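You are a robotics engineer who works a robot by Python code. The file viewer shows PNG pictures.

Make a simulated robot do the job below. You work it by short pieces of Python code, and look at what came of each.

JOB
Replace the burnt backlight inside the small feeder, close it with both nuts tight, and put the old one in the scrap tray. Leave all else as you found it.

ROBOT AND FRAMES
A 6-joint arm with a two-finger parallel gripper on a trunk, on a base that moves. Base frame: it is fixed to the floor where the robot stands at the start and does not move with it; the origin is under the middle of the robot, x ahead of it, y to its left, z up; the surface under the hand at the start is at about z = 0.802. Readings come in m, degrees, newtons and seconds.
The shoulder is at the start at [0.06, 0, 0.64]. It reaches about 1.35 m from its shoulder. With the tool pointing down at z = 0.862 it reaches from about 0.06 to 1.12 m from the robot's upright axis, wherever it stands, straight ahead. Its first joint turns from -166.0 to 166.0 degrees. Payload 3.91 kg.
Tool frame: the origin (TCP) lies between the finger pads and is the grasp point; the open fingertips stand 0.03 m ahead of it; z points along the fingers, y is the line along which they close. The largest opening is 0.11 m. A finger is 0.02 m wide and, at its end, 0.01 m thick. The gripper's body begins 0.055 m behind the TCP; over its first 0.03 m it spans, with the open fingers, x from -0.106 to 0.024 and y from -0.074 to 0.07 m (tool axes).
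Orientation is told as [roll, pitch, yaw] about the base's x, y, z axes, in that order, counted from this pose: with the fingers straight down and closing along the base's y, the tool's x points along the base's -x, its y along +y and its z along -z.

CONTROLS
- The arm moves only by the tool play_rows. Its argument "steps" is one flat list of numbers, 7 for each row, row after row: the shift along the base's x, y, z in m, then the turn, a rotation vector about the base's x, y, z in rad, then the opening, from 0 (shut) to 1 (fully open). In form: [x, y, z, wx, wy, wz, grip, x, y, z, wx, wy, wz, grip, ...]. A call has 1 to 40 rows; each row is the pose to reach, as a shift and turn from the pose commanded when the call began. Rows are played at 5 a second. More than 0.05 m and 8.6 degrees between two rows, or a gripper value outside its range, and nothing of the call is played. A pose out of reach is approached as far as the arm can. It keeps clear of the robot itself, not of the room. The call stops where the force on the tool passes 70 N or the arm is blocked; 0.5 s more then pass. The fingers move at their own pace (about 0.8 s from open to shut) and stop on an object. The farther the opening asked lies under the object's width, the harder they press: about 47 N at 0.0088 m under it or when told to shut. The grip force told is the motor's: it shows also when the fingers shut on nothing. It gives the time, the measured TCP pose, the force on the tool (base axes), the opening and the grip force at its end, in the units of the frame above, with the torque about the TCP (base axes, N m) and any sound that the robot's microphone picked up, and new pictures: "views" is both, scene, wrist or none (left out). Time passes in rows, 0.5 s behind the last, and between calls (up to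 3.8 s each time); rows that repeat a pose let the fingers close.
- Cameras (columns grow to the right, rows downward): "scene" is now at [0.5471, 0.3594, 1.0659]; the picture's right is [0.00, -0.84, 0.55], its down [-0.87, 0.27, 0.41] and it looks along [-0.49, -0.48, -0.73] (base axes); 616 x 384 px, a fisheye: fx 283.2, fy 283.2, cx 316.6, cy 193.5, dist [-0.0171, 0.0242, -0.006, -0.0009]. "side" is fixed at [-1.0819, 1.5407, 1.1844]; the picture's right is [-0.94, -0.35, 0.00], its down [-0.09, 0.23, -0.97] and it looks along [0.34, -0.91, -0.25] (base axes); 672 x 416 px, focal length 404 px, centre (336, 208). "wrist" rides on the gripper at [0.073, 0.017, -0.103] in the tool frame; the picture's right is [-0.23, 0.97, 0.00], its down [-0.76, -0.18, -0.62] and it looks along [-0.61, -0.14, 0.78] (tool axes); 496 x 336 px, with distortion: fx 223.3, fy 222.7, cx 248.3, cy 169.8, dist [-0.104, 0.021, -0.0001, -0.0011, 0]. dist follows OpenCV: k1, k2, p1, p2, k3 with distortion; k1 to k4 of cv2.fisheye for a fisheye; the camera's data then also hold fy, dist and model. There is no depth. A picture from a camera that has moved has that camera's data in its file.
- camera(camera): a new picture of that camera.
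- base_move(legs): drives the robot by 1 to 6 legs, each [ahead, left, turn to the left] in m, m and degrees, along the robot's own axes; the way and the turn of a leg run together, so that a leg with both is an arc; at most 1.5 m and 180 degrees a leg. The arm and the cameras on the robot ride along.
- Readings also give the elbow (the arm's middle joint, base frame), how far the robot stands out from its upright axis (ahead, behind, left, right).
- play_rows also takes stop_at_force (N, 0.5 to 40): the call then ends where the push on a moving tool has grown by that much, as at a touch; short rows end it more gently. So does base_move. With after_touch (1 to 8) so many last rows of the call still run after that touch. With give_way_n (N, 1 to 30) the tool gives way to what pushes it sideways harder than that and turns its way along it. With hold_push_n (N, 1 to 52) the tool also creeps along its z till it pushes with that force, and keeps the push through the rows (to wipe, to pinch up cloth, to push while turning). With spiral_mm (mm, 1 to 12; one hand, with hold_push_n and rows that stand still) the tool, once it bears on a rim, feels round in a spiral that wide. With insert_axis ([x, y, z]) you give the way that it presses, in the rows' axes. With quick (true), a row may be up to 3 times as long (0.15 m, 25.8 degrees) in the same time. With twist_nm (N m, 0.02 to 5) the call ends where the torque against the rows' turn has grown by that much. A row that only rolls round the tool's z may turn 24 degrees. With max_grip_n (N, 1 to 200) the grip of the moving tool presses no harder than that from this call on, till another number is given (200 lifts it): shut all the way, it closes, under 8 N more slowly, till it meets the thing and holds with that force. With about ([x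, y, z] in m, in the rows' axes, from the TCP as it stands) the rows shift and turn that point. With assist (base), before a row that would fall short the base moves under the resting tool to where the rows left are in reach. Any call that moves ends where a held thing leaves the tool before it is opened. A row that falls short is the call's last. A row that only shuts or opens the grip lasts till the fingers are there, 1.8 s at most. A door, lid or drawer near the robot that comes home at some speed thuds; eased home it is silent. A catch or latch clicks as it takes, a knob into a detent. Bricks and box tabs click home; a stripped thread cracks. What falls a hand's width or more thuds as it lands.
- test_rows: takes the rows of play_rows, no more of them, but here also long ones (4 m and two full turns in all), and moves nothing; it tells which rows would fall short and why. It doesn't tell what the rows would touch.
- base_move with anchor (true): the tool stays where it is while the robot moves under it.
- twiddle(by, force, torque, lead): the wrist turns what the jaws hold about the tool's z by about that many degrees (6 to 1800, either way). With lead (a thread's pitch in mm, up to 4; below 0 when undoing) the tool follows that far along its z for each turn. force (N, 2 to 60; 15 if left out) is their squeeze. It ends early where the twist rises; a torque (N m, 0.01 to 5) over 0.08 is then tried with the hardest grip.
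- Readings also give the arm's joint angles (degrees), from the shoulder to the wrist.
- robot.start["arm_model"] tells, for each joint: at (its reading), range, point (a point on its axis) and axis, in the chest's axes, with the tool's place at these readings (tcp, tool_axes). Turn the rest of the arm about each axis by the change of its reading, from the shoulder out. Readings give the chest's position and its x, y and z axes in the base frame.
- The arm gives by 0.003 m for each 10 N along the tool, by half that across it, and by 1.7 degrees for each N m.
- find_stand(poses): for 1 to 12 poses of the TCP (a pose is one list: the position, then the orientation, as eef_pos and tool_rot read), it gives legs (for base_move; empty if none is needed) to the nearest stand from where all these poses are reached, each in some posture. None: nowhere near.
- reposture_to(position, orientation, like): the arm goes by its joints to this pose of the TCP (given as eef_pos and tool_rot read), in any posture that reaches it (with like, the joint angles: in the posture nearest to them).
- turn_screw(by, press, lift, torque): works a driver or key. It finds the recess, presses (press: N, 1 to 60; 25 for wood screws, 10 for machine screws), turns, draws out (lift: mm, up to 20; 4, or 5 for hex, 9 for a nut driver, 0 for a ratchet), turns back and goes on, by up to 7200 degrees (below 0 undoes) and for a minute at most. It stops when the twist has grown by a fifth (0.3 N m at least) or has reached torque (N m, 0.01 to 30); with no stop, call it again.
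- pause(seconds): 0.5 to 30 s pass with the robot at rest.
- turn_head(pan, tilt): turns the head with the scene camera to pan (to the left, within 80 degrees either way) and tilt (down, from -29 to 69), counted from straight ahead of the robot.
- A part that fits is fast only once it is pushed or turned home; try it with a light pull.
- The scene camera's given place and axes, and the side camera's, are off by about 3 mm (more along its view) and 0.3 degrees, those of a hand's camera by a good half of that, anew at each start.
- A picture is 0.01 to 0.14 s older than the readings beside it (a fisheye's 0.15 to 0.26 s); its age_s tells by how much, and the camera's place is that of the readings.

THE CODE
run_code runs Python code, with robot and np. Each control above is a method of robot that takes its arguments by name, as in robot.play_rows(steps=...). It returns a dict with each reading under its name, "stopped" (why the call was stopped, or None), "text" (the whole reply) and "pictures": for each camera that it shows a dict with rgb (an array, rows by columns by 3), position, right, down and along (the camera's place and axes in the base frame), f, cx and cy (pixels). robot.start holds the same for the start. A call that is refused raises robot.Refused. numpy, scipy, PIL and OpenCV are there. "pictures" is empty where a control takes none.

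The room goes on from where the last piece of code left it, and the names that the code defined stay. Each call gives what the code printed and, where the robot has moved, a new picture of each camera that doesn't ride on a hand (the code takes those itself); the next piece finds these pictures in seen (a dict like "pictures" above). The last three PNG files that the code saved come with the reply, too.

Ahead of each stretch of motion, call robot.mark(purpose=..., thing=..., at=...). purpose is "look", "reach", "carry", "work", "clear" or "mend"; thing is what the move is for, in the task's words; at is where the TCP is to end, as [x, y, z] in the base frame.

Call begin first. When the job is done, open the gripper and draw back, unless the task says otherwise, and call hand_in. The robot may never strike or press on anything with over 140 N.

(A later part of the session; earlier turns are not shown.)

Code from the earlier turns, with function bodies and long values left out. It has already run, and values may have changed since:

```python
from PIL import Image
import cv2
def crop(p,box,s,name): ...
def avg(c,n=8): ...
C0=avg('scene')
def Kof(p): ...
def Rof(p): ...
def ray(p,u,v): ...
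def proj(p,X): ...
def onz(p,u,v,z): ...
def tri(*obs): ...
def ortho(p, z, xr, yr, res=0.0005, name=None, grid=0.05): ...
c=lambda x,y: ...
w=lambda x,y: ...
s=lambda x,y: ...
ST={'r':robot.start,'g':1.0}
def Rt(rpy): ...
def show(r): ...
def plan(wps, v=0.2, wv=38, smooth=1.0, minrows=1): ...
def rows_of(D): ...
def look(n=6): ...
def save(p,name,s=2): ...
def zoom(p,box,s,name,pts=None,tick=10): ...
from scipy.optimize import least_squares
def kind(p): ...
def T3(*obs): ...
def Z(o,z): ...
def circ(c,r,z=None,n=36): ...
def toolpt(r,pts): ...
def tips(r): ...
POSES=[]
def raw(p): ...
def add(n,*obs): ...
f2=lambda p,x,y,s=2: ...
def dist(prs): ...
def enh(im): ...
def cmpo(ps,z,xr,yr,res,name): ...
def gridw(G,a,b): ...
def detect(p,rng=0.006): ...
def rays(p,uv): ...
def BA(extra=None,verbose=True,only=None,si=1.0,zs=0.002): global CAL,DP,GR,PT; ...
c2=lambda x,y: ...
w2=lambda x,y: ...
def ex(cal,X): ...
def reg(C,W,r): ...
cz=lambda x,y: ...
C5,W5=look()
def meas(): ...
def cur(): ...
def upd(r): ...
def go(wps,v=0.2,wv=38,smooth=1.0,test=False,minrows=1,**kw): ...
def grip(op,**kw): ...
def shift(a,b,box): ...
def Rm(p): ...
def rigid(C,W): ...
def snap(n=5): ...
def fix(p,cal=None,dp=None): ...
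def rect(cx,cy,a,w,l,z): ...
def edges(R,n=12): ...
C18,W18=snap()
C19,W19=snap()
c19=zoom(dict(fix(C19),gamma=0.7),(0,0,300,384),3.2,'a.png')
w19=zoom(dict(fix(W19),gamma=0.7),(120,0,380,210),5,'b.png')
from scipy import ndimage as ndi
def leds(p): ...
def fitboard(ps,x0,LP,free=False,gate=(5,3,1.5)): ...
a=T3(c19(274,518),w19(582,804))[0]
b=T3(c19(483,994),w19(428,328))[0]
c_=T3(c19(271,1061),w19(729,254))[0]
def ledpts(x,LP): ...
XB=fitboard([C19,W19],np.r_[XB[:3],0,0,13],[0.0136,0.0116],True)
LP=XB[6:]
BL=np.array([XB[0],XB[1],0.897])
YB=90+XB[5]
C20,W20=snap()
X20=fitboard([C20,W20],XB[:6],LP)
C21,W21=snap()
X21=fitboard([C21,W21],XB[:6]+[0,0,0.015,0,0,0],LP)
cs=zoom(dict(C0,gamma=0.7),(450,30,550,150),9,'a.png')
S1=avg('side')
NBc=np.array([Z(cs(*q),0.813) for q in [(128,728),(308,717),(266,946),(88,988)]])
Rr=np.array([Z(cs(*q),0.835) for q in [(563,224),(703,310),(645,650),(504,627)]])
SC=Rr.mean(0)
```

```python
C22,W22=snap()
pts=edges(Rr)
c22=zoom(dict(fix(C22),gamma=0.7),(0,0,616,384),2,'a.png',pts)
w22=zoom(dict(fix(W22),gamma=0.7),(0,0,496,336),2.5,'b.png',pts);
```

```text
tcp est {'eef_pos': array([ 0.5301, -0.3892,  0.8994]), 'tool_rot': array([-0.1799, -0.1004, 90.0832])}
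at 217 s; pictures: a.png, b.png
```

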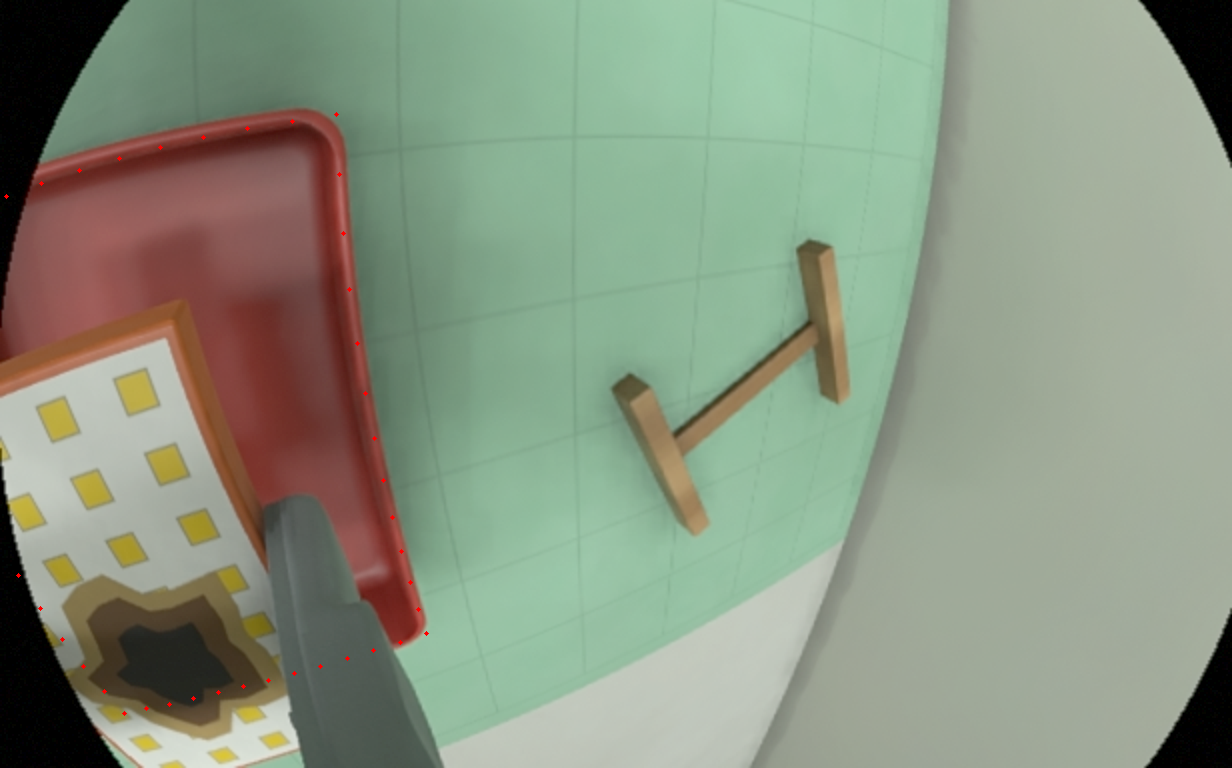

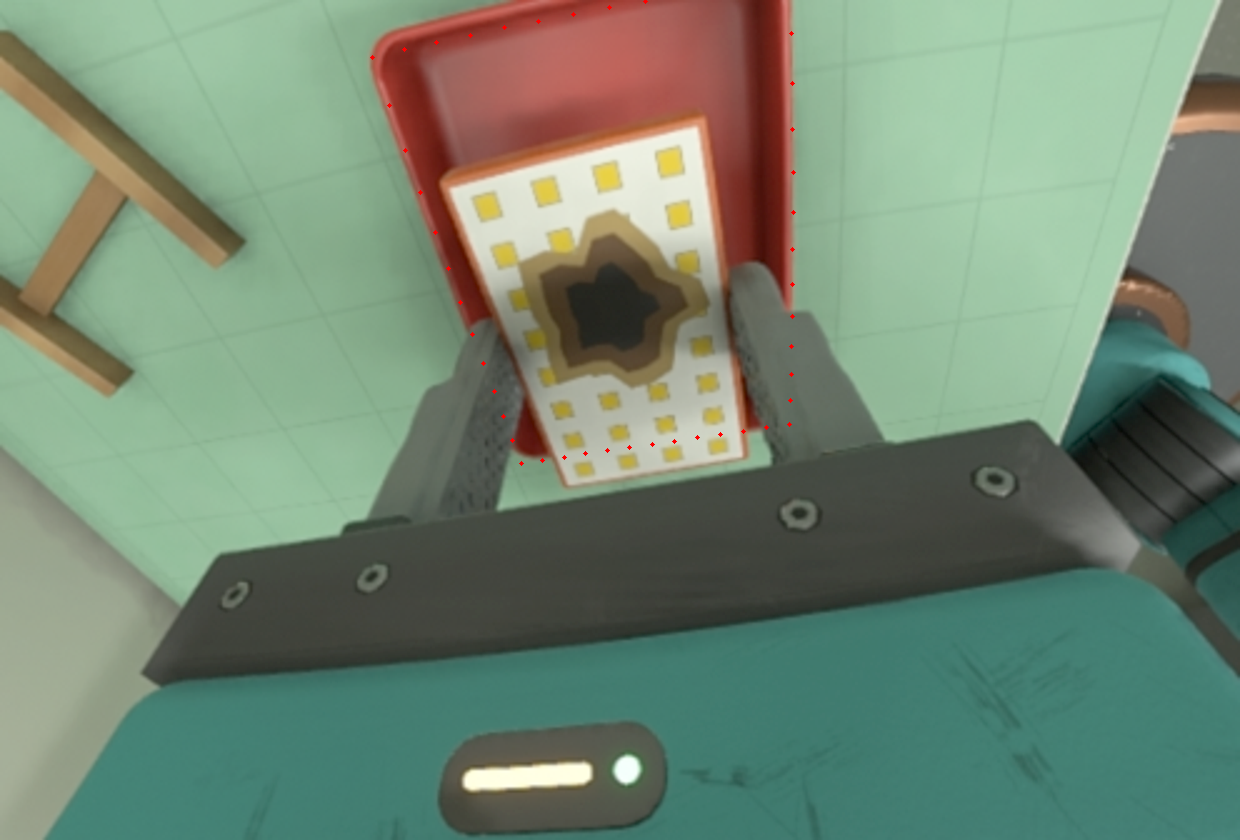

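```python
print(Z(f2(W5,1083,210,2.5),0.814),Z(f2(W5,1096,335,2.5),0.814))
go([([0.5304,-0.390,0.85],86.8,0.048)],v=0.1)
r=go([([0.5304,-0.390,0.832],86.8,0.048)],v=0.018,stop_at_force=4)
if meas()[0][2]<0.843:
    robot.mark(purpose='clear',thing='burnt backlight in the scrap tray',at=[0.5304,-0.39,0.89])
    grip(0.063)
    robot.mark(purpose='reach',thing='new backlight',at=[0.425,-0.185,0.835])
    go([([0.5304,-0.390,0.875],86.8,0.063,0.08),([0.5304,-0.390,0.90],86.8,0.063,0.15),([0.425,-0.186,0.895],89,0.078),([0.425,-0.186,0.865],89,0.078,0.08)])
```

```text
[ 0.4568 -0.1465  0.814 ] [ 0.398  -0.1463  0.814 ]
{'stopped': None, 'clock': 218.1, 'eef_pos': [0.5316, -0.3888, 0.8491], 'tool_rot': [0.3, 0.2, 86.8], 'force': [0.8, 0.2, -0.8], 'torque': [0.03, 0.01, -0.02], 'opening': 0.0569, 'grasp_force': 22.5, 'joint angles': [39.5, 3.8, 0.0, 109.2, -0.2, 66.8, -126.2]}
["joints allow a turn about the tool's z of: [290.0, -40.0]"]
{'stopped': "stopped in row 7: the force on the tool changed by as much as was asked; the commanded pose now lies on the row's line, as far along as the tool got", 'clock': 220.0, 'eef_pos': [0.5314, -0.3881, 0.8364], 'tool_rot': [0.3, 0.2, 86.8], 'force': [0.7, 0.3, -1.3], 'torque': [-0.02, 0.05, 0.01], 'opening': 0.0569, 'grasp_force': 22.8, 'joint angles': [39.6, 4.2, 0.0, 110.1, -0.2, 65.5, -126.3]}
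["joints allow a turn about the tool's z of: [290.0, -40.0]", "stopped in row 7: the force on the tool changed by as much as was asked; the commanded pose now lies on the row's line, as far along as the tool got"]
{'stopped': None, 'clock': 220.5, 'eef_pos': [0.5294, -0.3906, 0.837], 'tool_rot': [-0.4, 0.0, 86.7], 'force': [0.9, 0.5, 0.9], 'torque': [-0.01, 0.08, -0.01], 'opening': 0.0634, 'grasp_force': 0.0, 'joint angles': [39.8, 4.2, 0.0, 110.3, 0.1, 65.1, -126.6]}
['mean force: [0.29, -0.15, -0.4]', "joints allow a turn about the tool's z of: [290.0, -40.0]"]
{'stopped': None, 'clock': 223.9, 'eef_pos': [0.4265, -0.1851, 0.8644], 'tool_rot': [0.4, 0.0, 88.9], 'force': [-0.2, 0.4, 0.7], 'torque': [0.0, 0.0, 0.0], 'opening': 0.0775, 'grasp_force': 0.1, 'joint angles': [26.7, -15.9, 0.0, 126.9, -0.1, 69.3, -115.6]}
["joints allow a turn about the tool's z of: [280.0, -50.0]"]
at 224 s; pictures: scene, side
```

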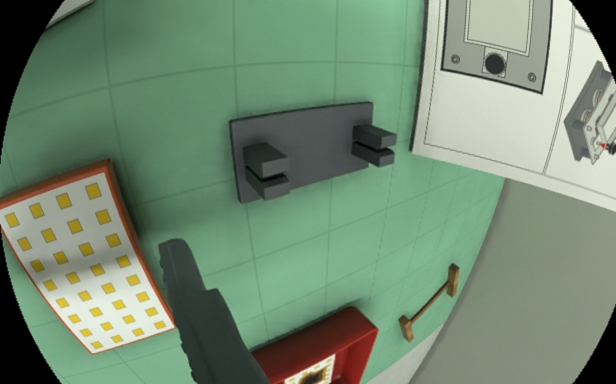

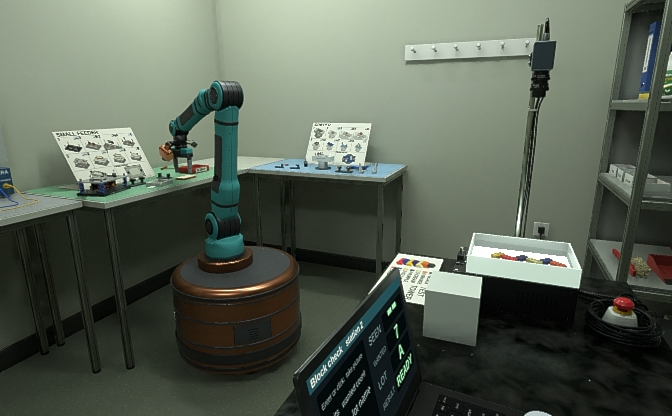

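```python
import warnings; warnings.filterwarnings('ignore')
_leds=leds
def leds(p):
    d=_leds(p); return d[np.isfinite(d).all(1)]
C23,W23=snap()
d=leds(W23); P3=np.array([Z((W23,u,v),0.814) for u,v,a in d]); P3=P3[(abs(P3[:,0]-0.425)<0.04)&(abs(P3[:,1]+0.186)<0.065)]; print(len(P3),P3.mean(0))
XN=fitboard([C23,W23],np.r_[P3.mean(0),0,0,-1],LP,gate=(7,4,2))
pts=np.r_[ledpts(XN,LP),edges(rect(XN[0],XN[1],XN[5],0.058,0.096,XN[2]))]
zoom(dict(fix(C23),gamma=0.7),(0,0,616,384),2,'a.png',pts)
zoom(dict(fix(W23),gamma=0.7),(0,0,496,336),2.5,'b.png',pts);
```

```text
tcp est {'eef_pos': array([ 0.4256, -0.1849,  0.8645]), 'tool_rot': array([ 0.3878, -0.0186, 88.9169])}
41 [ 0.4216 -0.1941  0.814 ]
board [ 0.4249 -0.1918  0.8178  1.3231 -2.6115  1.806   0.0136  0.0116] [9, 7] rms 0.85
at 224 s; pictures: a.png, b.png
```

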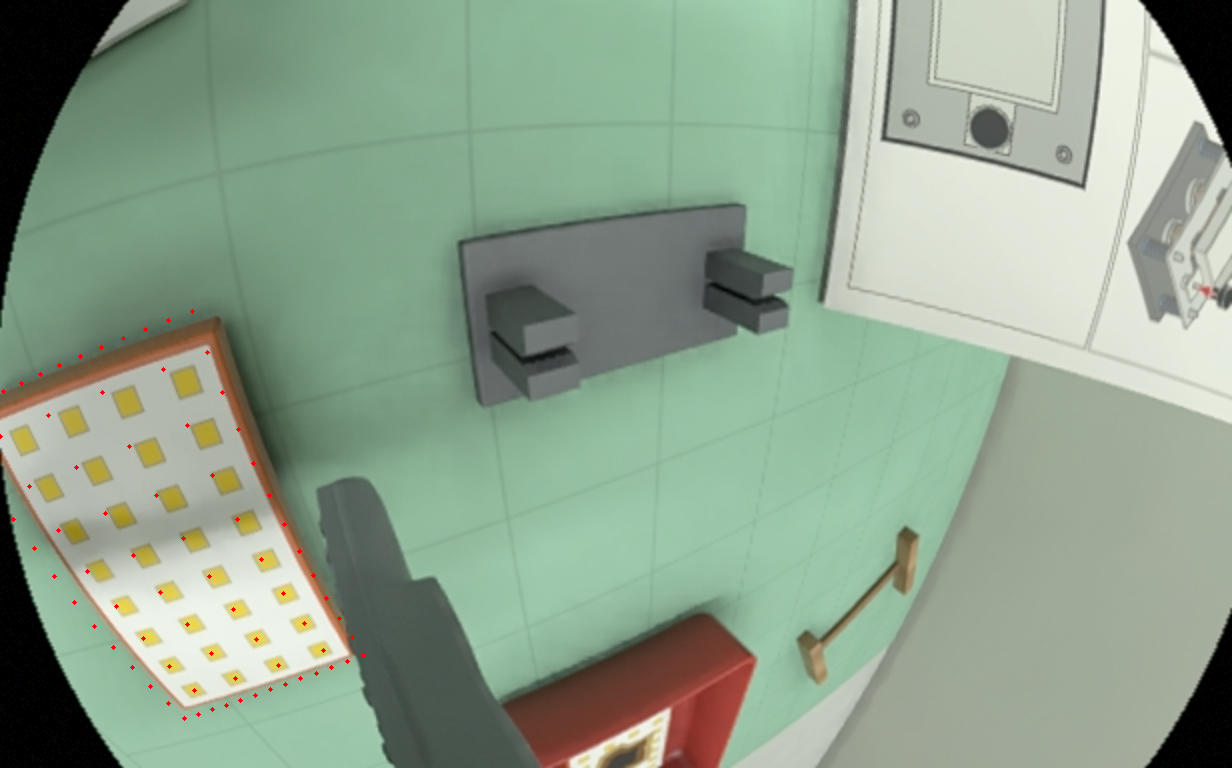

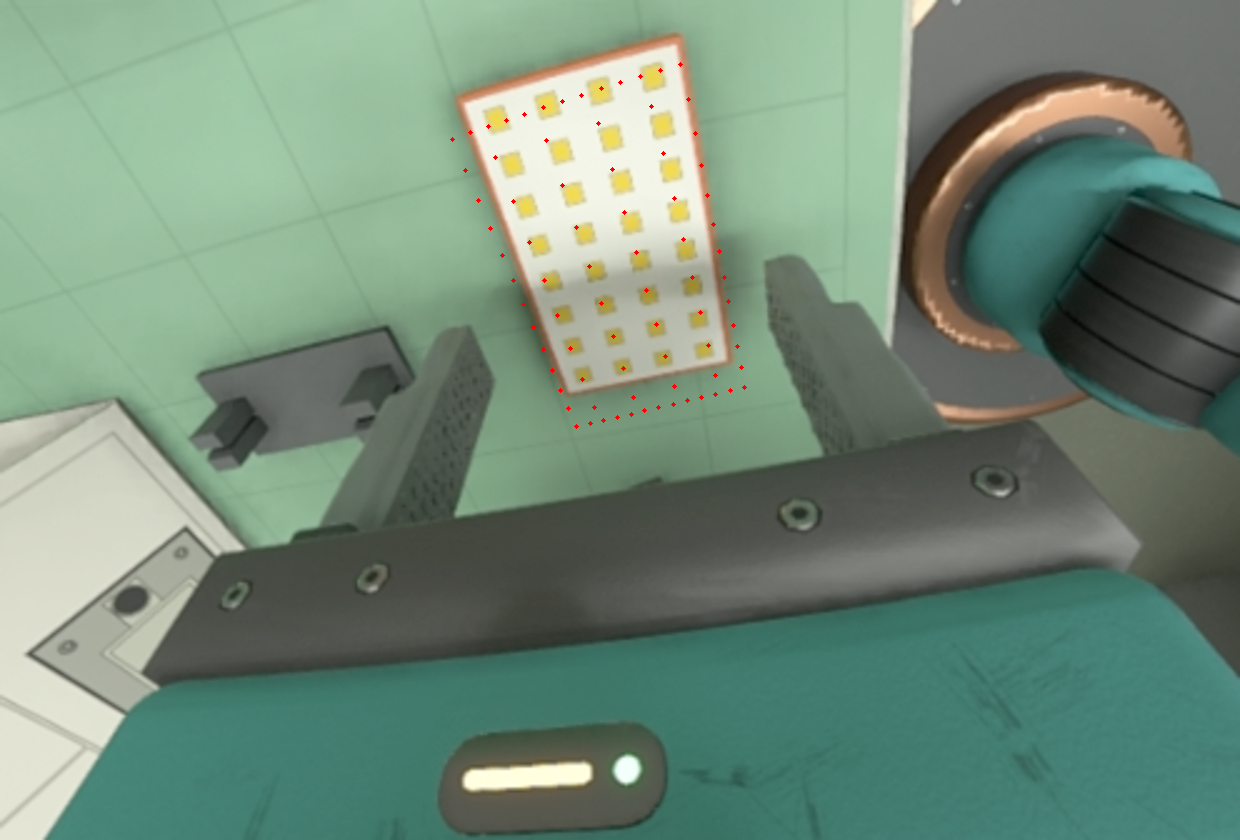

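```python
a=T3(f2(C23,186,382),f2(W23,584,375,2.5)); c_=T3(f2(C23,194,690),f2(W23,653,76,2.5)); b=T3(f2(C23,319,650),f2(W23,496,119,2.5)); print(a,b,c_)
def leds(p):
    d=_leds(p); d=d[np.isfinite(d).all(1)]; return d[d[:,2]>=18]
XN=fitboard([C23,W23],np.r_[(a[0]+c_[0])/2,0,0,np.degrees(np.arctan2(*(a[0]-b[0])[[1,0]]))-90],LP,gate=(4,3,2))
pts=np.r_[ledpts(XN,LP),edges(rect(XN[0],XN[1],XN[5],0.058,0.096,XN[2]))]
zoom(dict(fix(W23),gamma=0.7),(120,0,380,210),3,'b.png',pts);
```

```text
(array([ 0.4451, -0.1577,  0.8107]), [0.0004, 0.0004]) (array([ 0.4441, -0.2391,  0.8112]), [0.0006, 0.0006]) (array([ 0.4034, -0.2386,  0.8112]), [0.0006, 0.0006])
board [ 0.424  -0.1981  0.811  -0.3433  0.1225 -0.6787  0.0136  0.0116] [32, 32] rms 0.59
at 224 s; pictures: b.png
```

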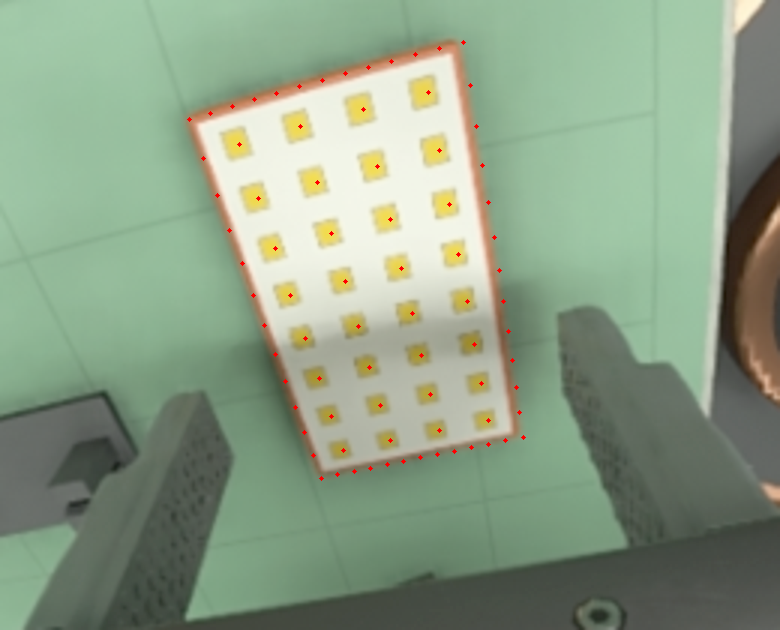

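```python
NB=np.array([XN[0]+0.0003,XN[1],0.8335]); YN=90+XN[5]
robot.mark(purpose='reach',thing='new backlight',at=[float(x) for x in NB])
go([(NB+[0,0,0.016],YN,0.074),(NB,YN,0.07,0.04)],v=0.06)
grip(0.048,max_grip_n=25)
C24,W24=snap()
X24=fitboard([C24,W24],XN[:6],LP,gate=(6,4,2.5)); 
def inhand(X,i=-1):
    P=POSES[i]; return Rt(P['tool_rot']).inv().apply(X[:3]-P['eef_pos']),X[5]+90-P['tool_rot'][2]
print(inhand(X24),inhand(X21,C21['pid']))
zoom(dict(fix(W24),gamma=0.7),(120,0,380,210),3,'b.png',ledpts(X24,LP));
if abs(ST['r']['opening']-0.057)<0.002:
    robot.mark(purpose='carry',thing='new backlight into the feeder',at=[float(x) for x in BL])
    off=Rt([0,0,YB]).apply(inhand(X24)[0]); tg=np.r_[XB[:2]-off[:2],0.912]; print(tg)
    go([(NB+[0,0,0.02],YN,0.048,0.07),(NB+[0,0.005,0.08],YN,0.048,0.16),([0.49,0.04,0.955],99,0.048,0.23),([tg[0],tg[1],0.955],YB,0.048,0.2),([tg[0],tg[1],0.935],YB,0.048,0.08),(tg,YB,0.048,0.06)])
```

```text
{'stopped': None, 'clock': 225.5, 'eef_pos': [0.4239, -0.1978, 0.832], 'tool_rot': [0.5, -0.1, 89.4], 'force': [-0.3, 0.5, 0.5], 'torque': [-0.01, -0.03, -0.02], 'opening': 0.0699, 'grasp_force': 0.0, 'joint angles': [28.5, -14.3, 0.0, 129.1, 0.0, 65.6, -117.9]}
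["joints allow a turn about the tool's z of: [290.0, -50.0]"]
{'stopped': None, 'clock': 226.7, 'eef_pos': [0.4237, -0.1975, 0.8319], 'tool_rot': [0.3, -0.2, 89.4], 'force': [0.2, 0.3, 0.4], 'torque': [-0.03, -0.04, 0.02], 'opening': 0.0575, 'grasp_force': 21.7, 'joint angles': [28.5, -14.4, 0.0, 129.1, 0.1, 65.5, -118.0]}
['mean force: [-0.02, 0.14, 0.28]', "joints allow a turn about the tool's z of: [290.0, -50.0]"]
tcp est {'eef_pos': array([ 0.4238, -0.1977,  0.832 ]), 'tool_rot': array([ 0.3241, -0.2052, 89.4389])}
board [ 0.4236 -0.1969  0.8107 -0.3936  0.1778 -0.667   0.0136  0.0116] [24, 32] rms 0.94
(array([ 0.0007,  0.0001, -0.0213]), np.float64(-0.10582148316881046)) (array([-0.0004, -0.0005, -0.021 ]), np.float64(0.1547228581031561))
[0.5235 0.2194 0.912 ]
{'stopped': None, 'clock': 231.0, 'eef_pos': [0.524, 0.2195, 0.9113], 'tool_rot': [-0.1, 0.1, 103.1], 'force': [0.5, -0.3, -1.3], 'torque': [-0.01, 0.02, -0.03], 'opening': 0.0575, 'grasp_force': 22.1, 'joint angles': [-25.5, -7.0, 0.0, 114.0, -0.1, 72.8, -77.6]}
["joints allow a turn about the tool's z of: [250.0, -90.0]"]
at 231 s; pictures: scene, side, b.png
```

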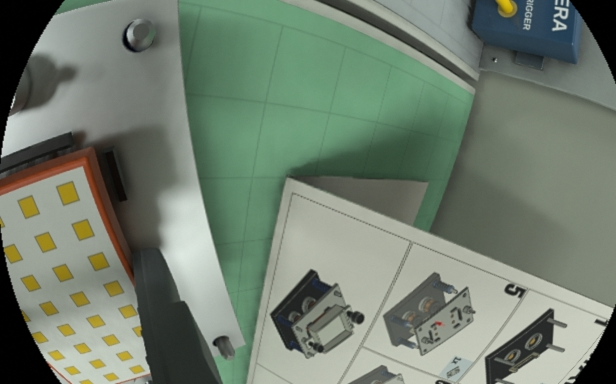

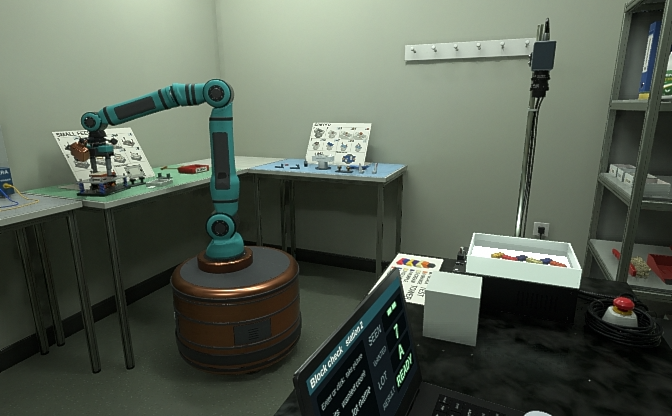

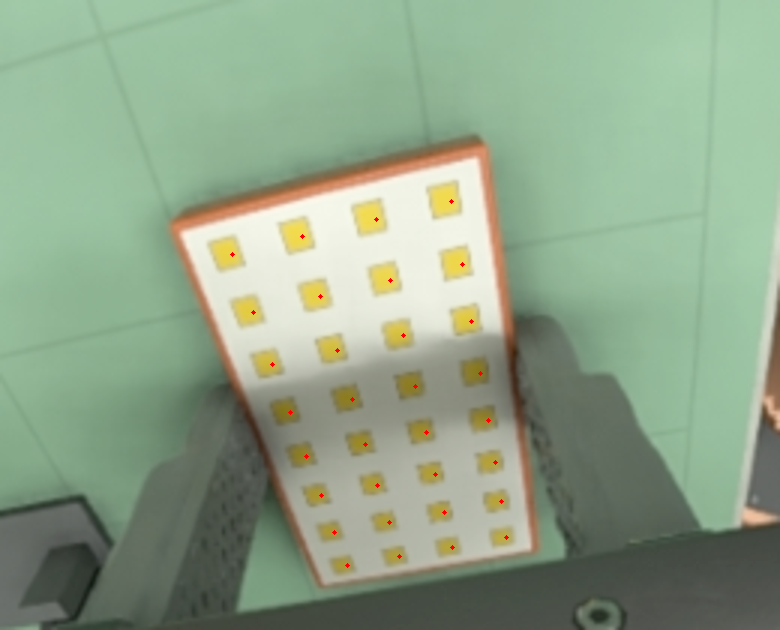

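```python
C25,W25=snap()
X25=fitboard([C25,W25],np.r_[POSES[-1]['eef_pos']+off,0,0,YB-90],LP,gate=(6,4,2.5)); print(inhand(X25))
# seat seen from the board: old board in its seat (19) against now
def bortho(p,X,z,res=0.0002):
    a=np.arange(0.075,-0.075,-res); b=np.arange(0.105,-0.105,-res); B,A=np.meshgrid(b,a); an=np.radians(X[5])
    P=np.stack([X[0]+A*np.cos(an)-B*np.sin(an),X[1]+A*np.sin(an)+B*np.cos(an),np.full_like(A,z)],-1)
    uv=np.clip(proj(fix(p),P),-1000,3000).astype(np.float32); return cv2.remap(p['rgb'],uv[...,0],uv[...,1],cv2.INTER_CUBIC)
def mark_rect(im,w=0.058,l=0.096,res=0.0002):
    im=im.copy(); cv2.rectangle(im,(int((0.105-l/2)/res),int((0.075-w/2)/res)),(int((0.105+l/2)/res),int((0.075+w/2)/res)),(0,0,255),1); return im
for nm,a,b in [('a.png',W19,W25),('b.png',C19,C25)]:
    A=bortho(a,XB,0.869).mean(2); B=bortho(b,X25,0.869).mean(2)
    Image.fromarray(mark_rect(np.stack([A,B,B],-1).astype(np.uint8))).save(nm)
zoom(dict(fix(W25),gamma=0.7),(120,0,380,210),4,'c.png');
```

```text
tcp est {'eef_pos': array([0.5239, 0.22  , 0.9116]), 'tool_rot': array([ -0.0436,   0.0562, 103.0993])}
board [ 0.524   0.2206  0.8904 -0.5939 -0.2415 12.9917  0.0136  0.0116] [24, 32] rms 0.73
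(array([ 0.0005, -0.0002, -0.0212]), np.float64(-0.10761046286633302))
at 231 s; pictures: a.png, b.png, c.png
```

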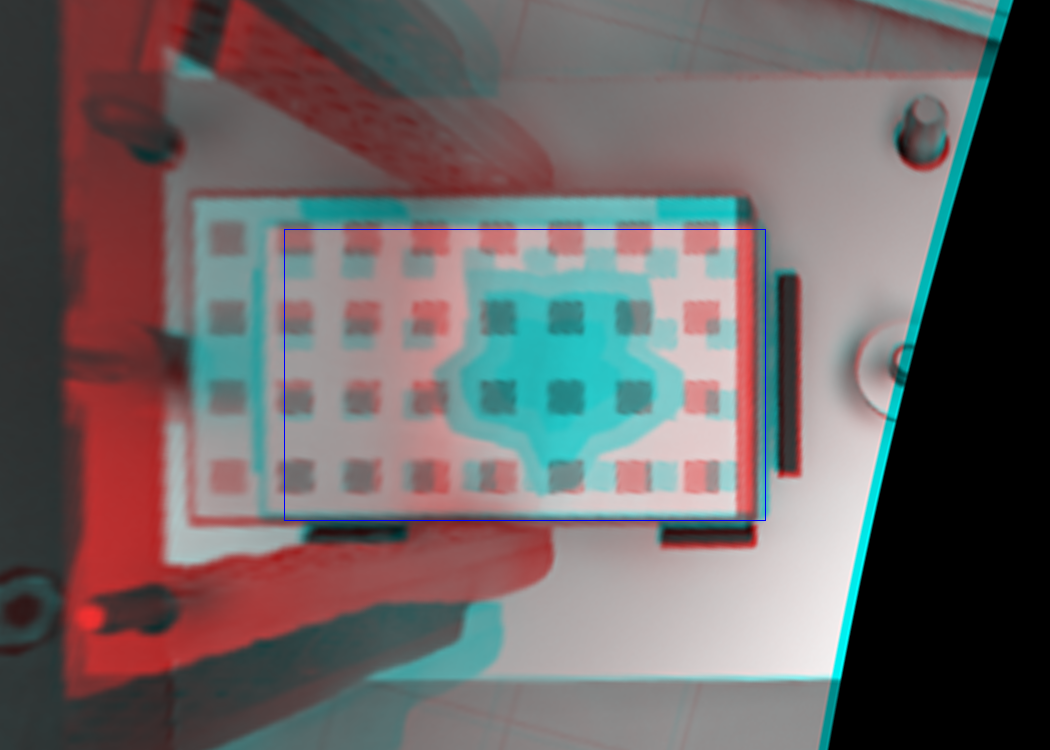

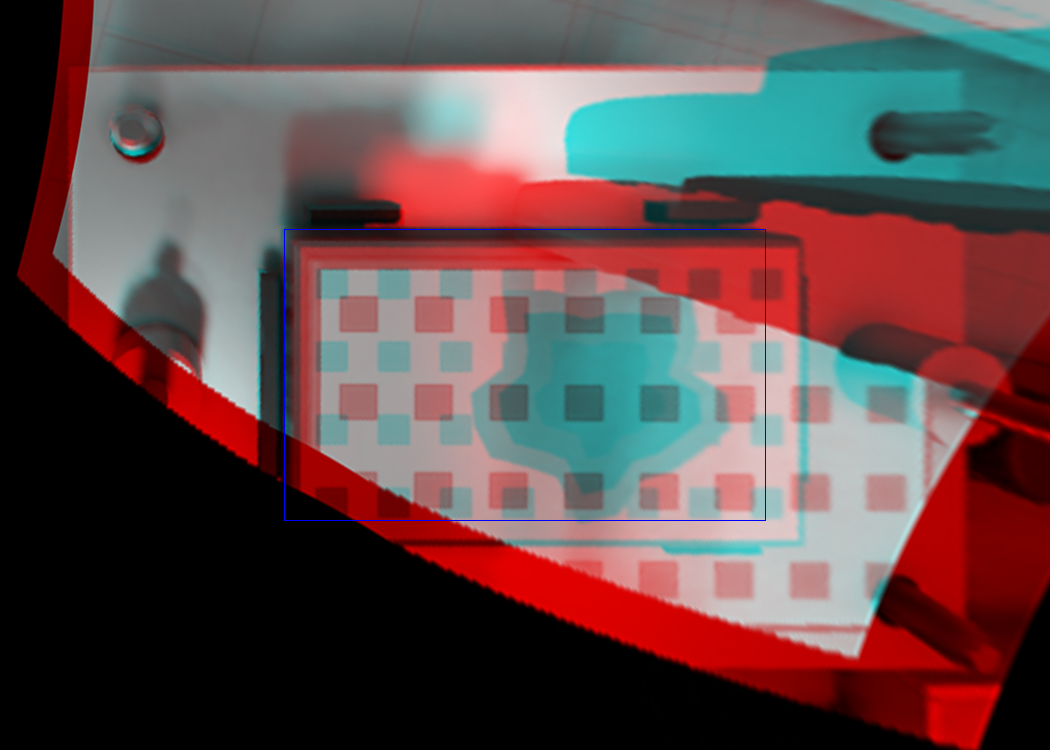

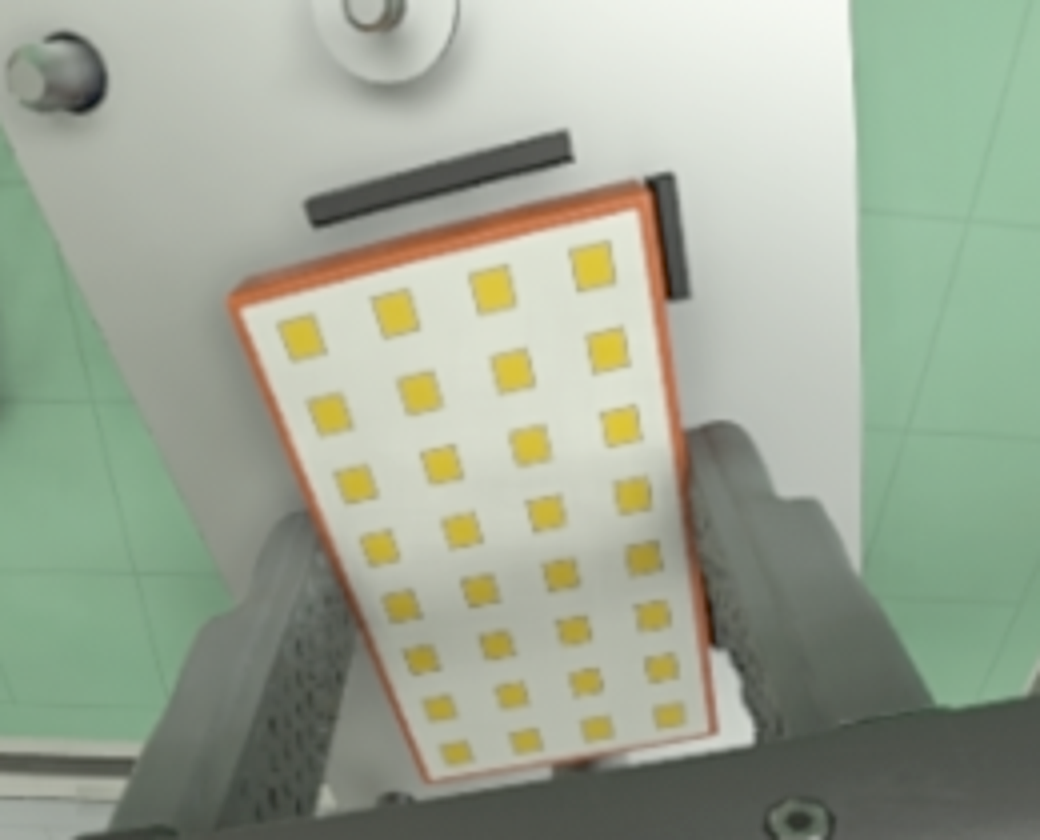

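```python
p,e=cur()
r=go([([p[0]-0.0004,p[1]-0.0001,0.906],YB,0.048),([p[0]-0.0004,p[1]-0.0001,0.893],YB,0.048)],v=0.012,stop_at_force=4)
C26,W26=snap()
X26=fitboard([C26,W26],np.r_[POSES[-1]['eef_pos']+off,0,0,YB-90],LP,gate=(6,4,2.5)); print(inhand(X26))
zoom(dict(fix(C26),gamma=0.7),(0,0,300,384),2.6,'a.png')
zoom(dict(fix(W26),gamma=0.7),(120,0,380,210),4,'b.png');
zoom(dict(fix(W20),gamma=0.7),(120,0,380,210),4,'c.png');
```

```text
{'stopped': "stopped in row 9: the force on the tool changed by as much as was asked; the commanded pose now lies on the row's line, as far along as the tool got", 'clock': 233.4, 'eef_pos': [0.5234, 0.2208, 0.8973], 'tool_rot': [0.0, 0.1, 103.1], 'force': [1.0, -1.3, 0.0], 'torque': [-0.02, 0.07, -0.02], 'opening': 0.0575, 'grasp_force': 22.2, 'joint angles': [-25.5, -6.7, 0.0, 115.2, 0.0, 71.3, -77.6]}
["joints allow a turn about the tool's z of: [250.0, -90.0]", "stopped in row 9: the force on the tool changed by as much as was asked; the commanded pose now lies on the row's line, as far along as the tool got"]
tcp est {'eef_pos': array([0.5228, 0.2206, 0.8979]), 'tool_rot': array([  0.0098,   0.0092, 103.13  ])}
board [ 0.5228  0.2211  0.8767 -0.5245 -0.1814 13.0262  0.0136  0.0116] [24, 32] rms 0.73
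(array([ 0.0005, -0.0002, -0.0212]), np.float64(-0.10377585554225277))
at 233 s; pictures: scene, side, a.png, b.png, c.png
```

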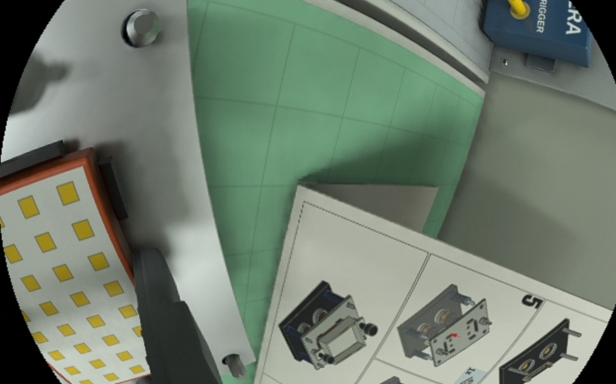

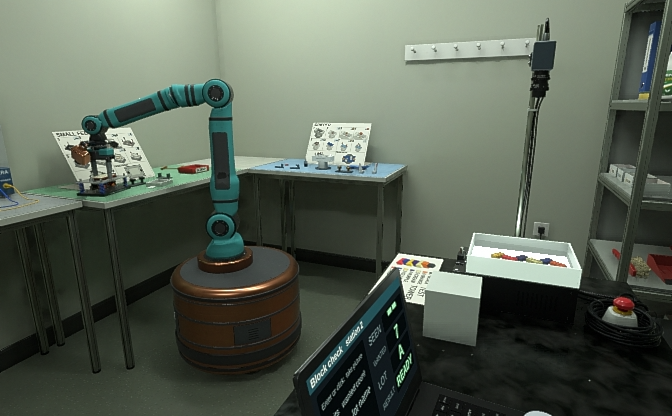

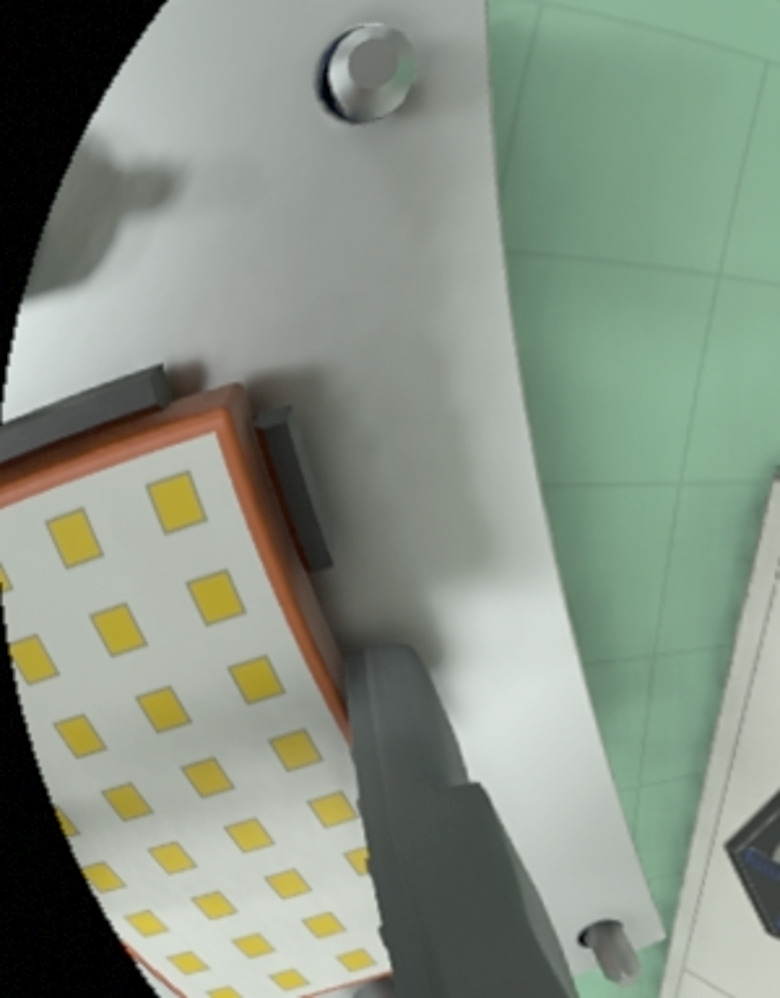

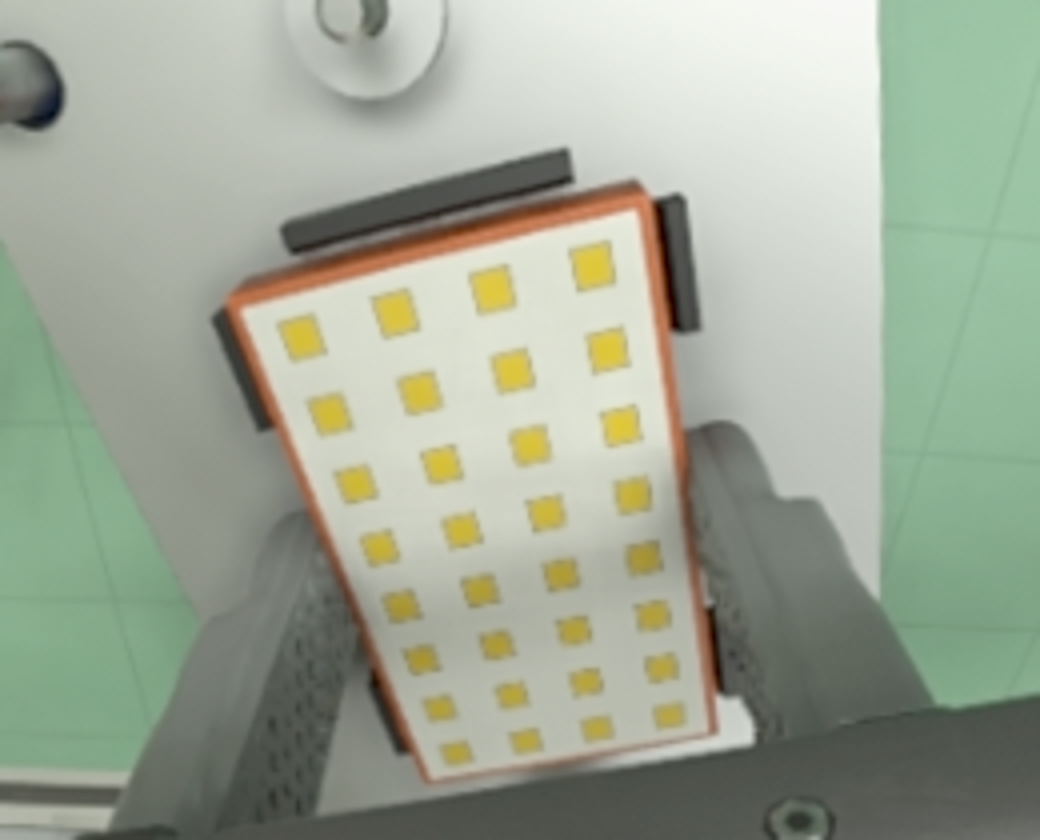

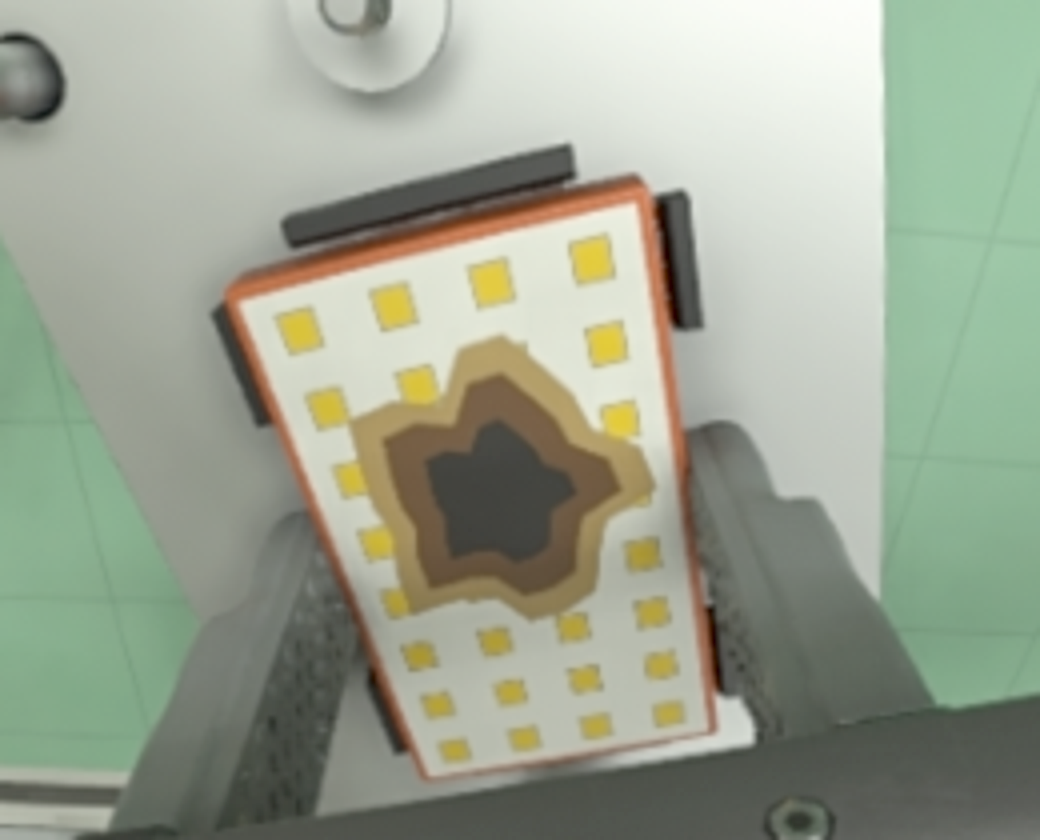

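```python
robot.mark(purpose='clear',thing='new backlight in its seat',at=[0.5232,0.2205,0.94])
grip(0.07)
C27,W27=snap()
X27=fitboard([C27,W27],X26[:6],LP,gate=(6,4,2.5))
zoom(dict(fix(W27),gamma=0.7),(120,0,380,210),3,'a.png');
robot.mark(purpose='reach',thing='tray of the feeder',at=[0.4245,-0.0066,0.833])
go([([0.5232,0.2205,0.95],103.2,0.075,0.12),([0.44,0.03,0.945],103.1,0.096,0.22),([0.4246,-0.0066,0.90],103.1,0.096),([0.4246,-0.0066,0.86],103.1,0.096,0.12),([0.4246,-0.0066,0.8335],103.1,0.094,0.06)])
grip(0.07,max_grip_n=25)
C28,W28=snap()
def over(a,b,box,s,name):
    A=a['rgb'].mean(2);B=b['rgb'].mean(2); x0,y0,x1,y1=box; B=B*A[y0:y1,x0:x1].mean()/B[y0:y1,x0:x1].mean()
    crop(np.clip(np.stack([A,B,B],-1),0,255).astype(np.uint8),box,s,name)
over(W18,W28,(120,0,380,210),4,'b.png'); over(C18,C28,(0,0,300,384),2.6,'c.png')
```

```text
{'stopped': None, 'clock': 233.9, 'eef_pos': [0.5227, 0.2202, 0.8975], 'tool_rot': [0.0, 0.1, 103.1], 'force': [0.2, -1.2, 0.2], 'torque': [-0.01, 0.0, 0.0], 'opening': 0.0701, 'grasp_force': 0.0, 'joint angles': [-25.4, -6.7, 0.0, 115.2, 0.0, 71.4, -77.7]}
['mean force: [0.19, -0.48, 0.56]', "joints allow a turn about the tool's z of: [250.0, -90.0]"]
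tcp est {'eef_pos': array([0.5227, 0.22  , 0.8978]), 'tool_rot': array([  0.0561,   0.0163, 103.136 ])}
board [ 0.5226  0.2211  0.8766 -0.3616  0.063  12.9739  0.0136  0.0116] [27, 32] rms 0.68
{'stopped': None, 'clock': 237.1, 'eef_pos': [0.4258, -0.0081, 0.8335], 'tool_rot': [0.1, -0.2, 103.2], 'force': [-0.2, 0.3, -0.2], 'torque': [-0.02, 0.03, 0.0], 'opening': 0.0951, 'grasp_force': 0.1, 'joint angles': [1.2, -19.8, 0.0, 133.0, 0.1, 66.7, -104.4]}
["joints allow a turn about the tool's z of: [270.0, -60.0]"]
{'stopped': None, 'clock': 238.3, 'eef_pos': [0.4253, -0.0079, 0.8333], 'tool_rot': [0.2, -0.2, 103.2], 'force': [-0.2, -0.5, 0.9], 'torque': [-0.04, -0.04, -0.01], 'opening': 0.0795, 'grasp_force': 23.8, 'joint angles': [1.1, -19.8, 0.0, 133.1, 0.0, 66.8, -104.4]}
['mean force: [-0.1, 0.21, 0.12]', "joints allow a turn about the tool's z of: [270.0, -60.0]"]
tcp est {'eef_pos': array([ 0.4247, -0.0078,  0.8338]), 'tool_rot': array([  0.1874,  -0.1018, 103.2037])}
at 238 s; pictures: scene, side, a.png, b.png, c.png
```

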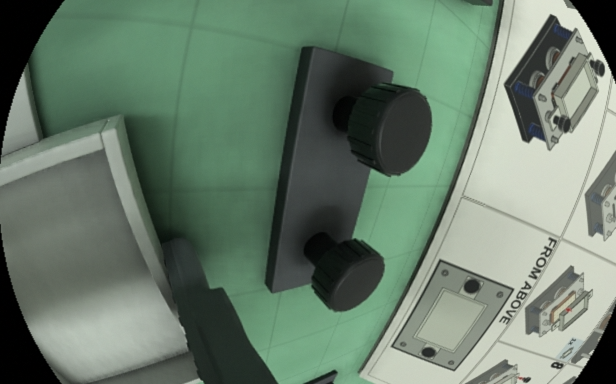

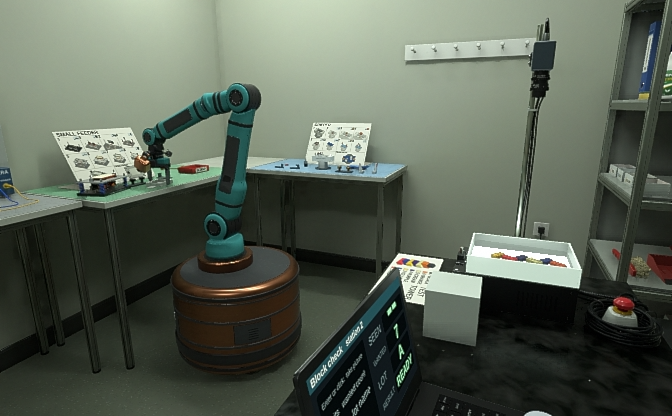

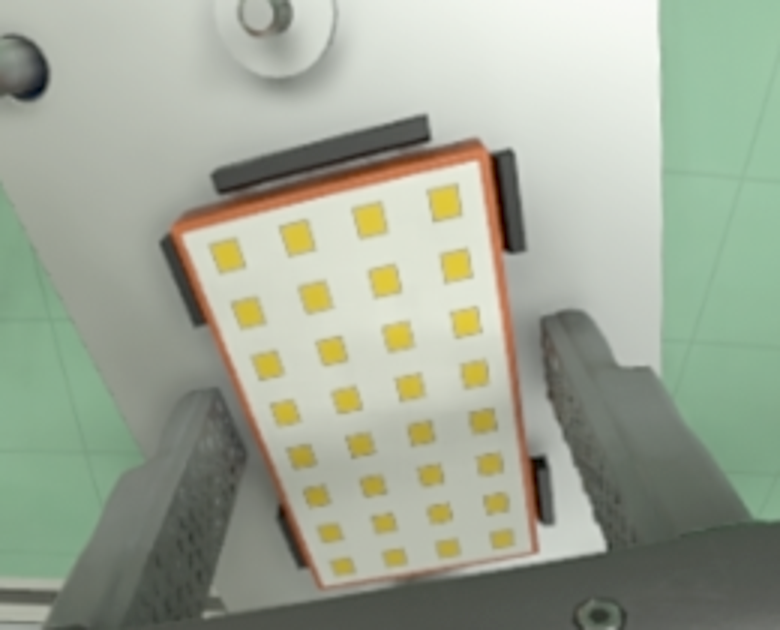

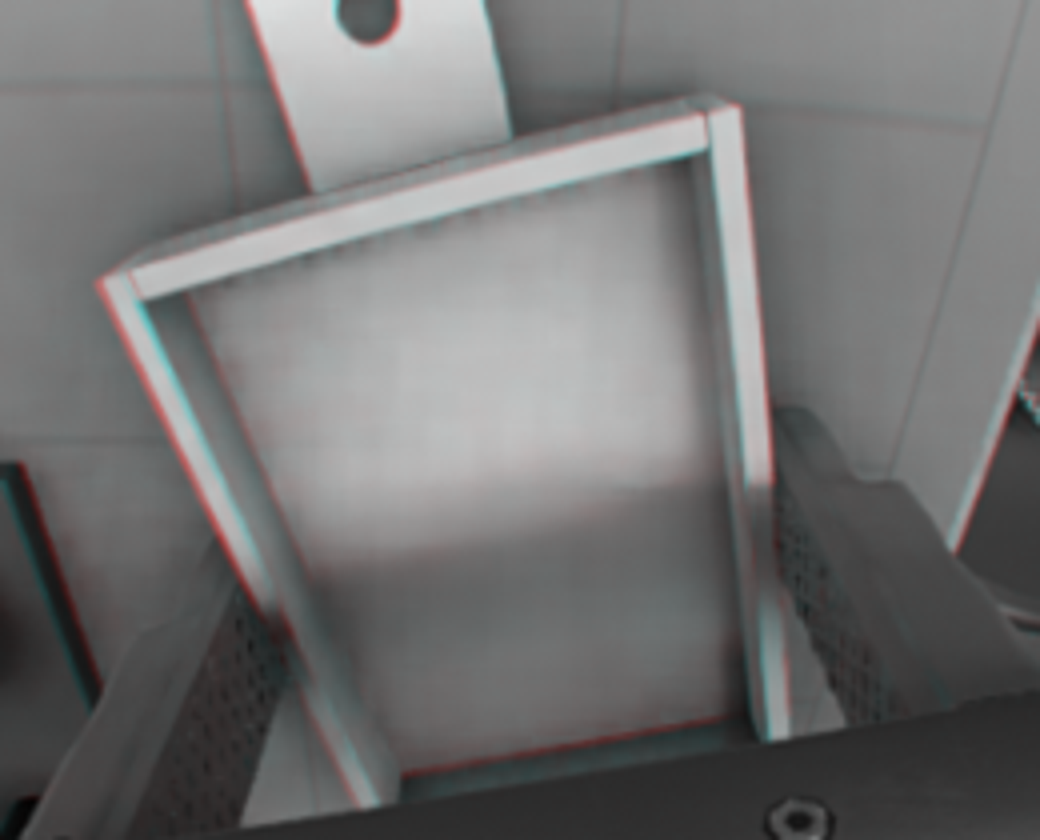

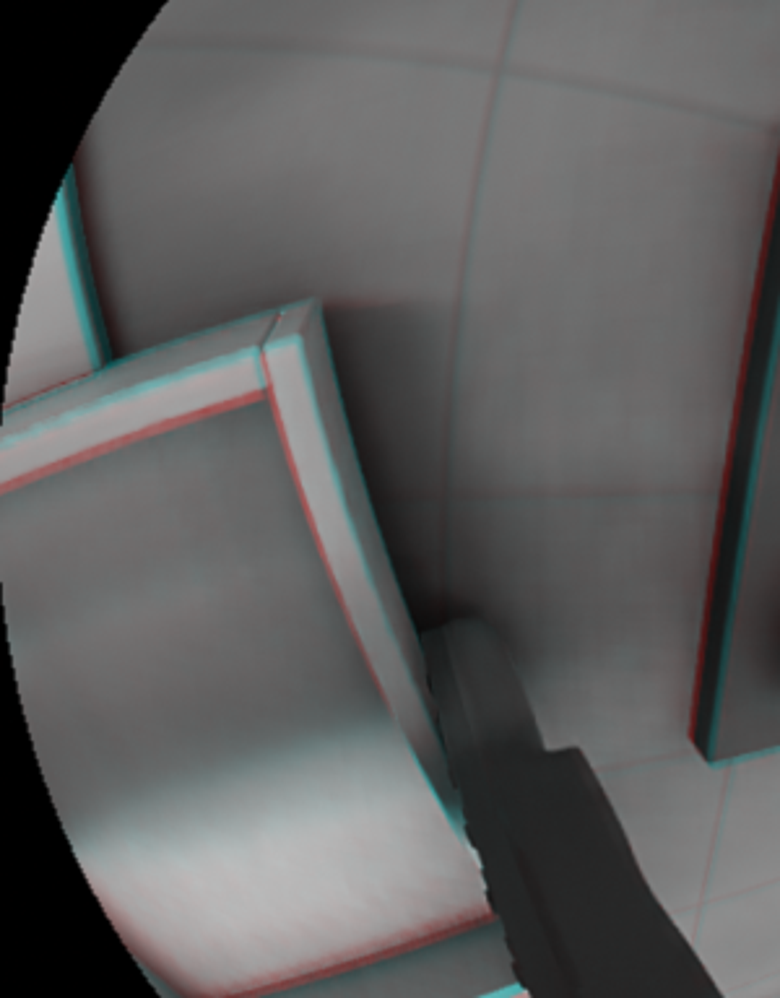

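```python
robot.mark(purpose='carry',thing='tray back onto the feeder',at=[0.5233,0.2204,0.9105])
go([([0.4246,-0.0066,0.86],103.1,0.07,0.08),([0.4246,-0.0066,0.955],103.1,0.07,0.16),([0.5233,0.2204,0.958],103.1,0.07,0.21),([0.5233,0.2204,0.93],103.1,0.07,0.05)])
```

```text
{'stopped': None, 'clock': 242.6, 'eef_pos': [0.5236, 0.2205, 0.9297], 'tool_rot': [0.2, -0.1, 103.2], 'force': [0.4, 0.0, -0.9], 'torque': [-0.02, 0.02, -0.01], 'opening': 0.0795, 'grasp_force': 23.1, 'joint angles': [-25.5, -7.3, 0.0, 112.3, 0.1, 75.0, -77.8]}
["joints allow a turn about the tool's z of: [250.0, -90.0]"]
at 243 s; pictures: scene, side
```

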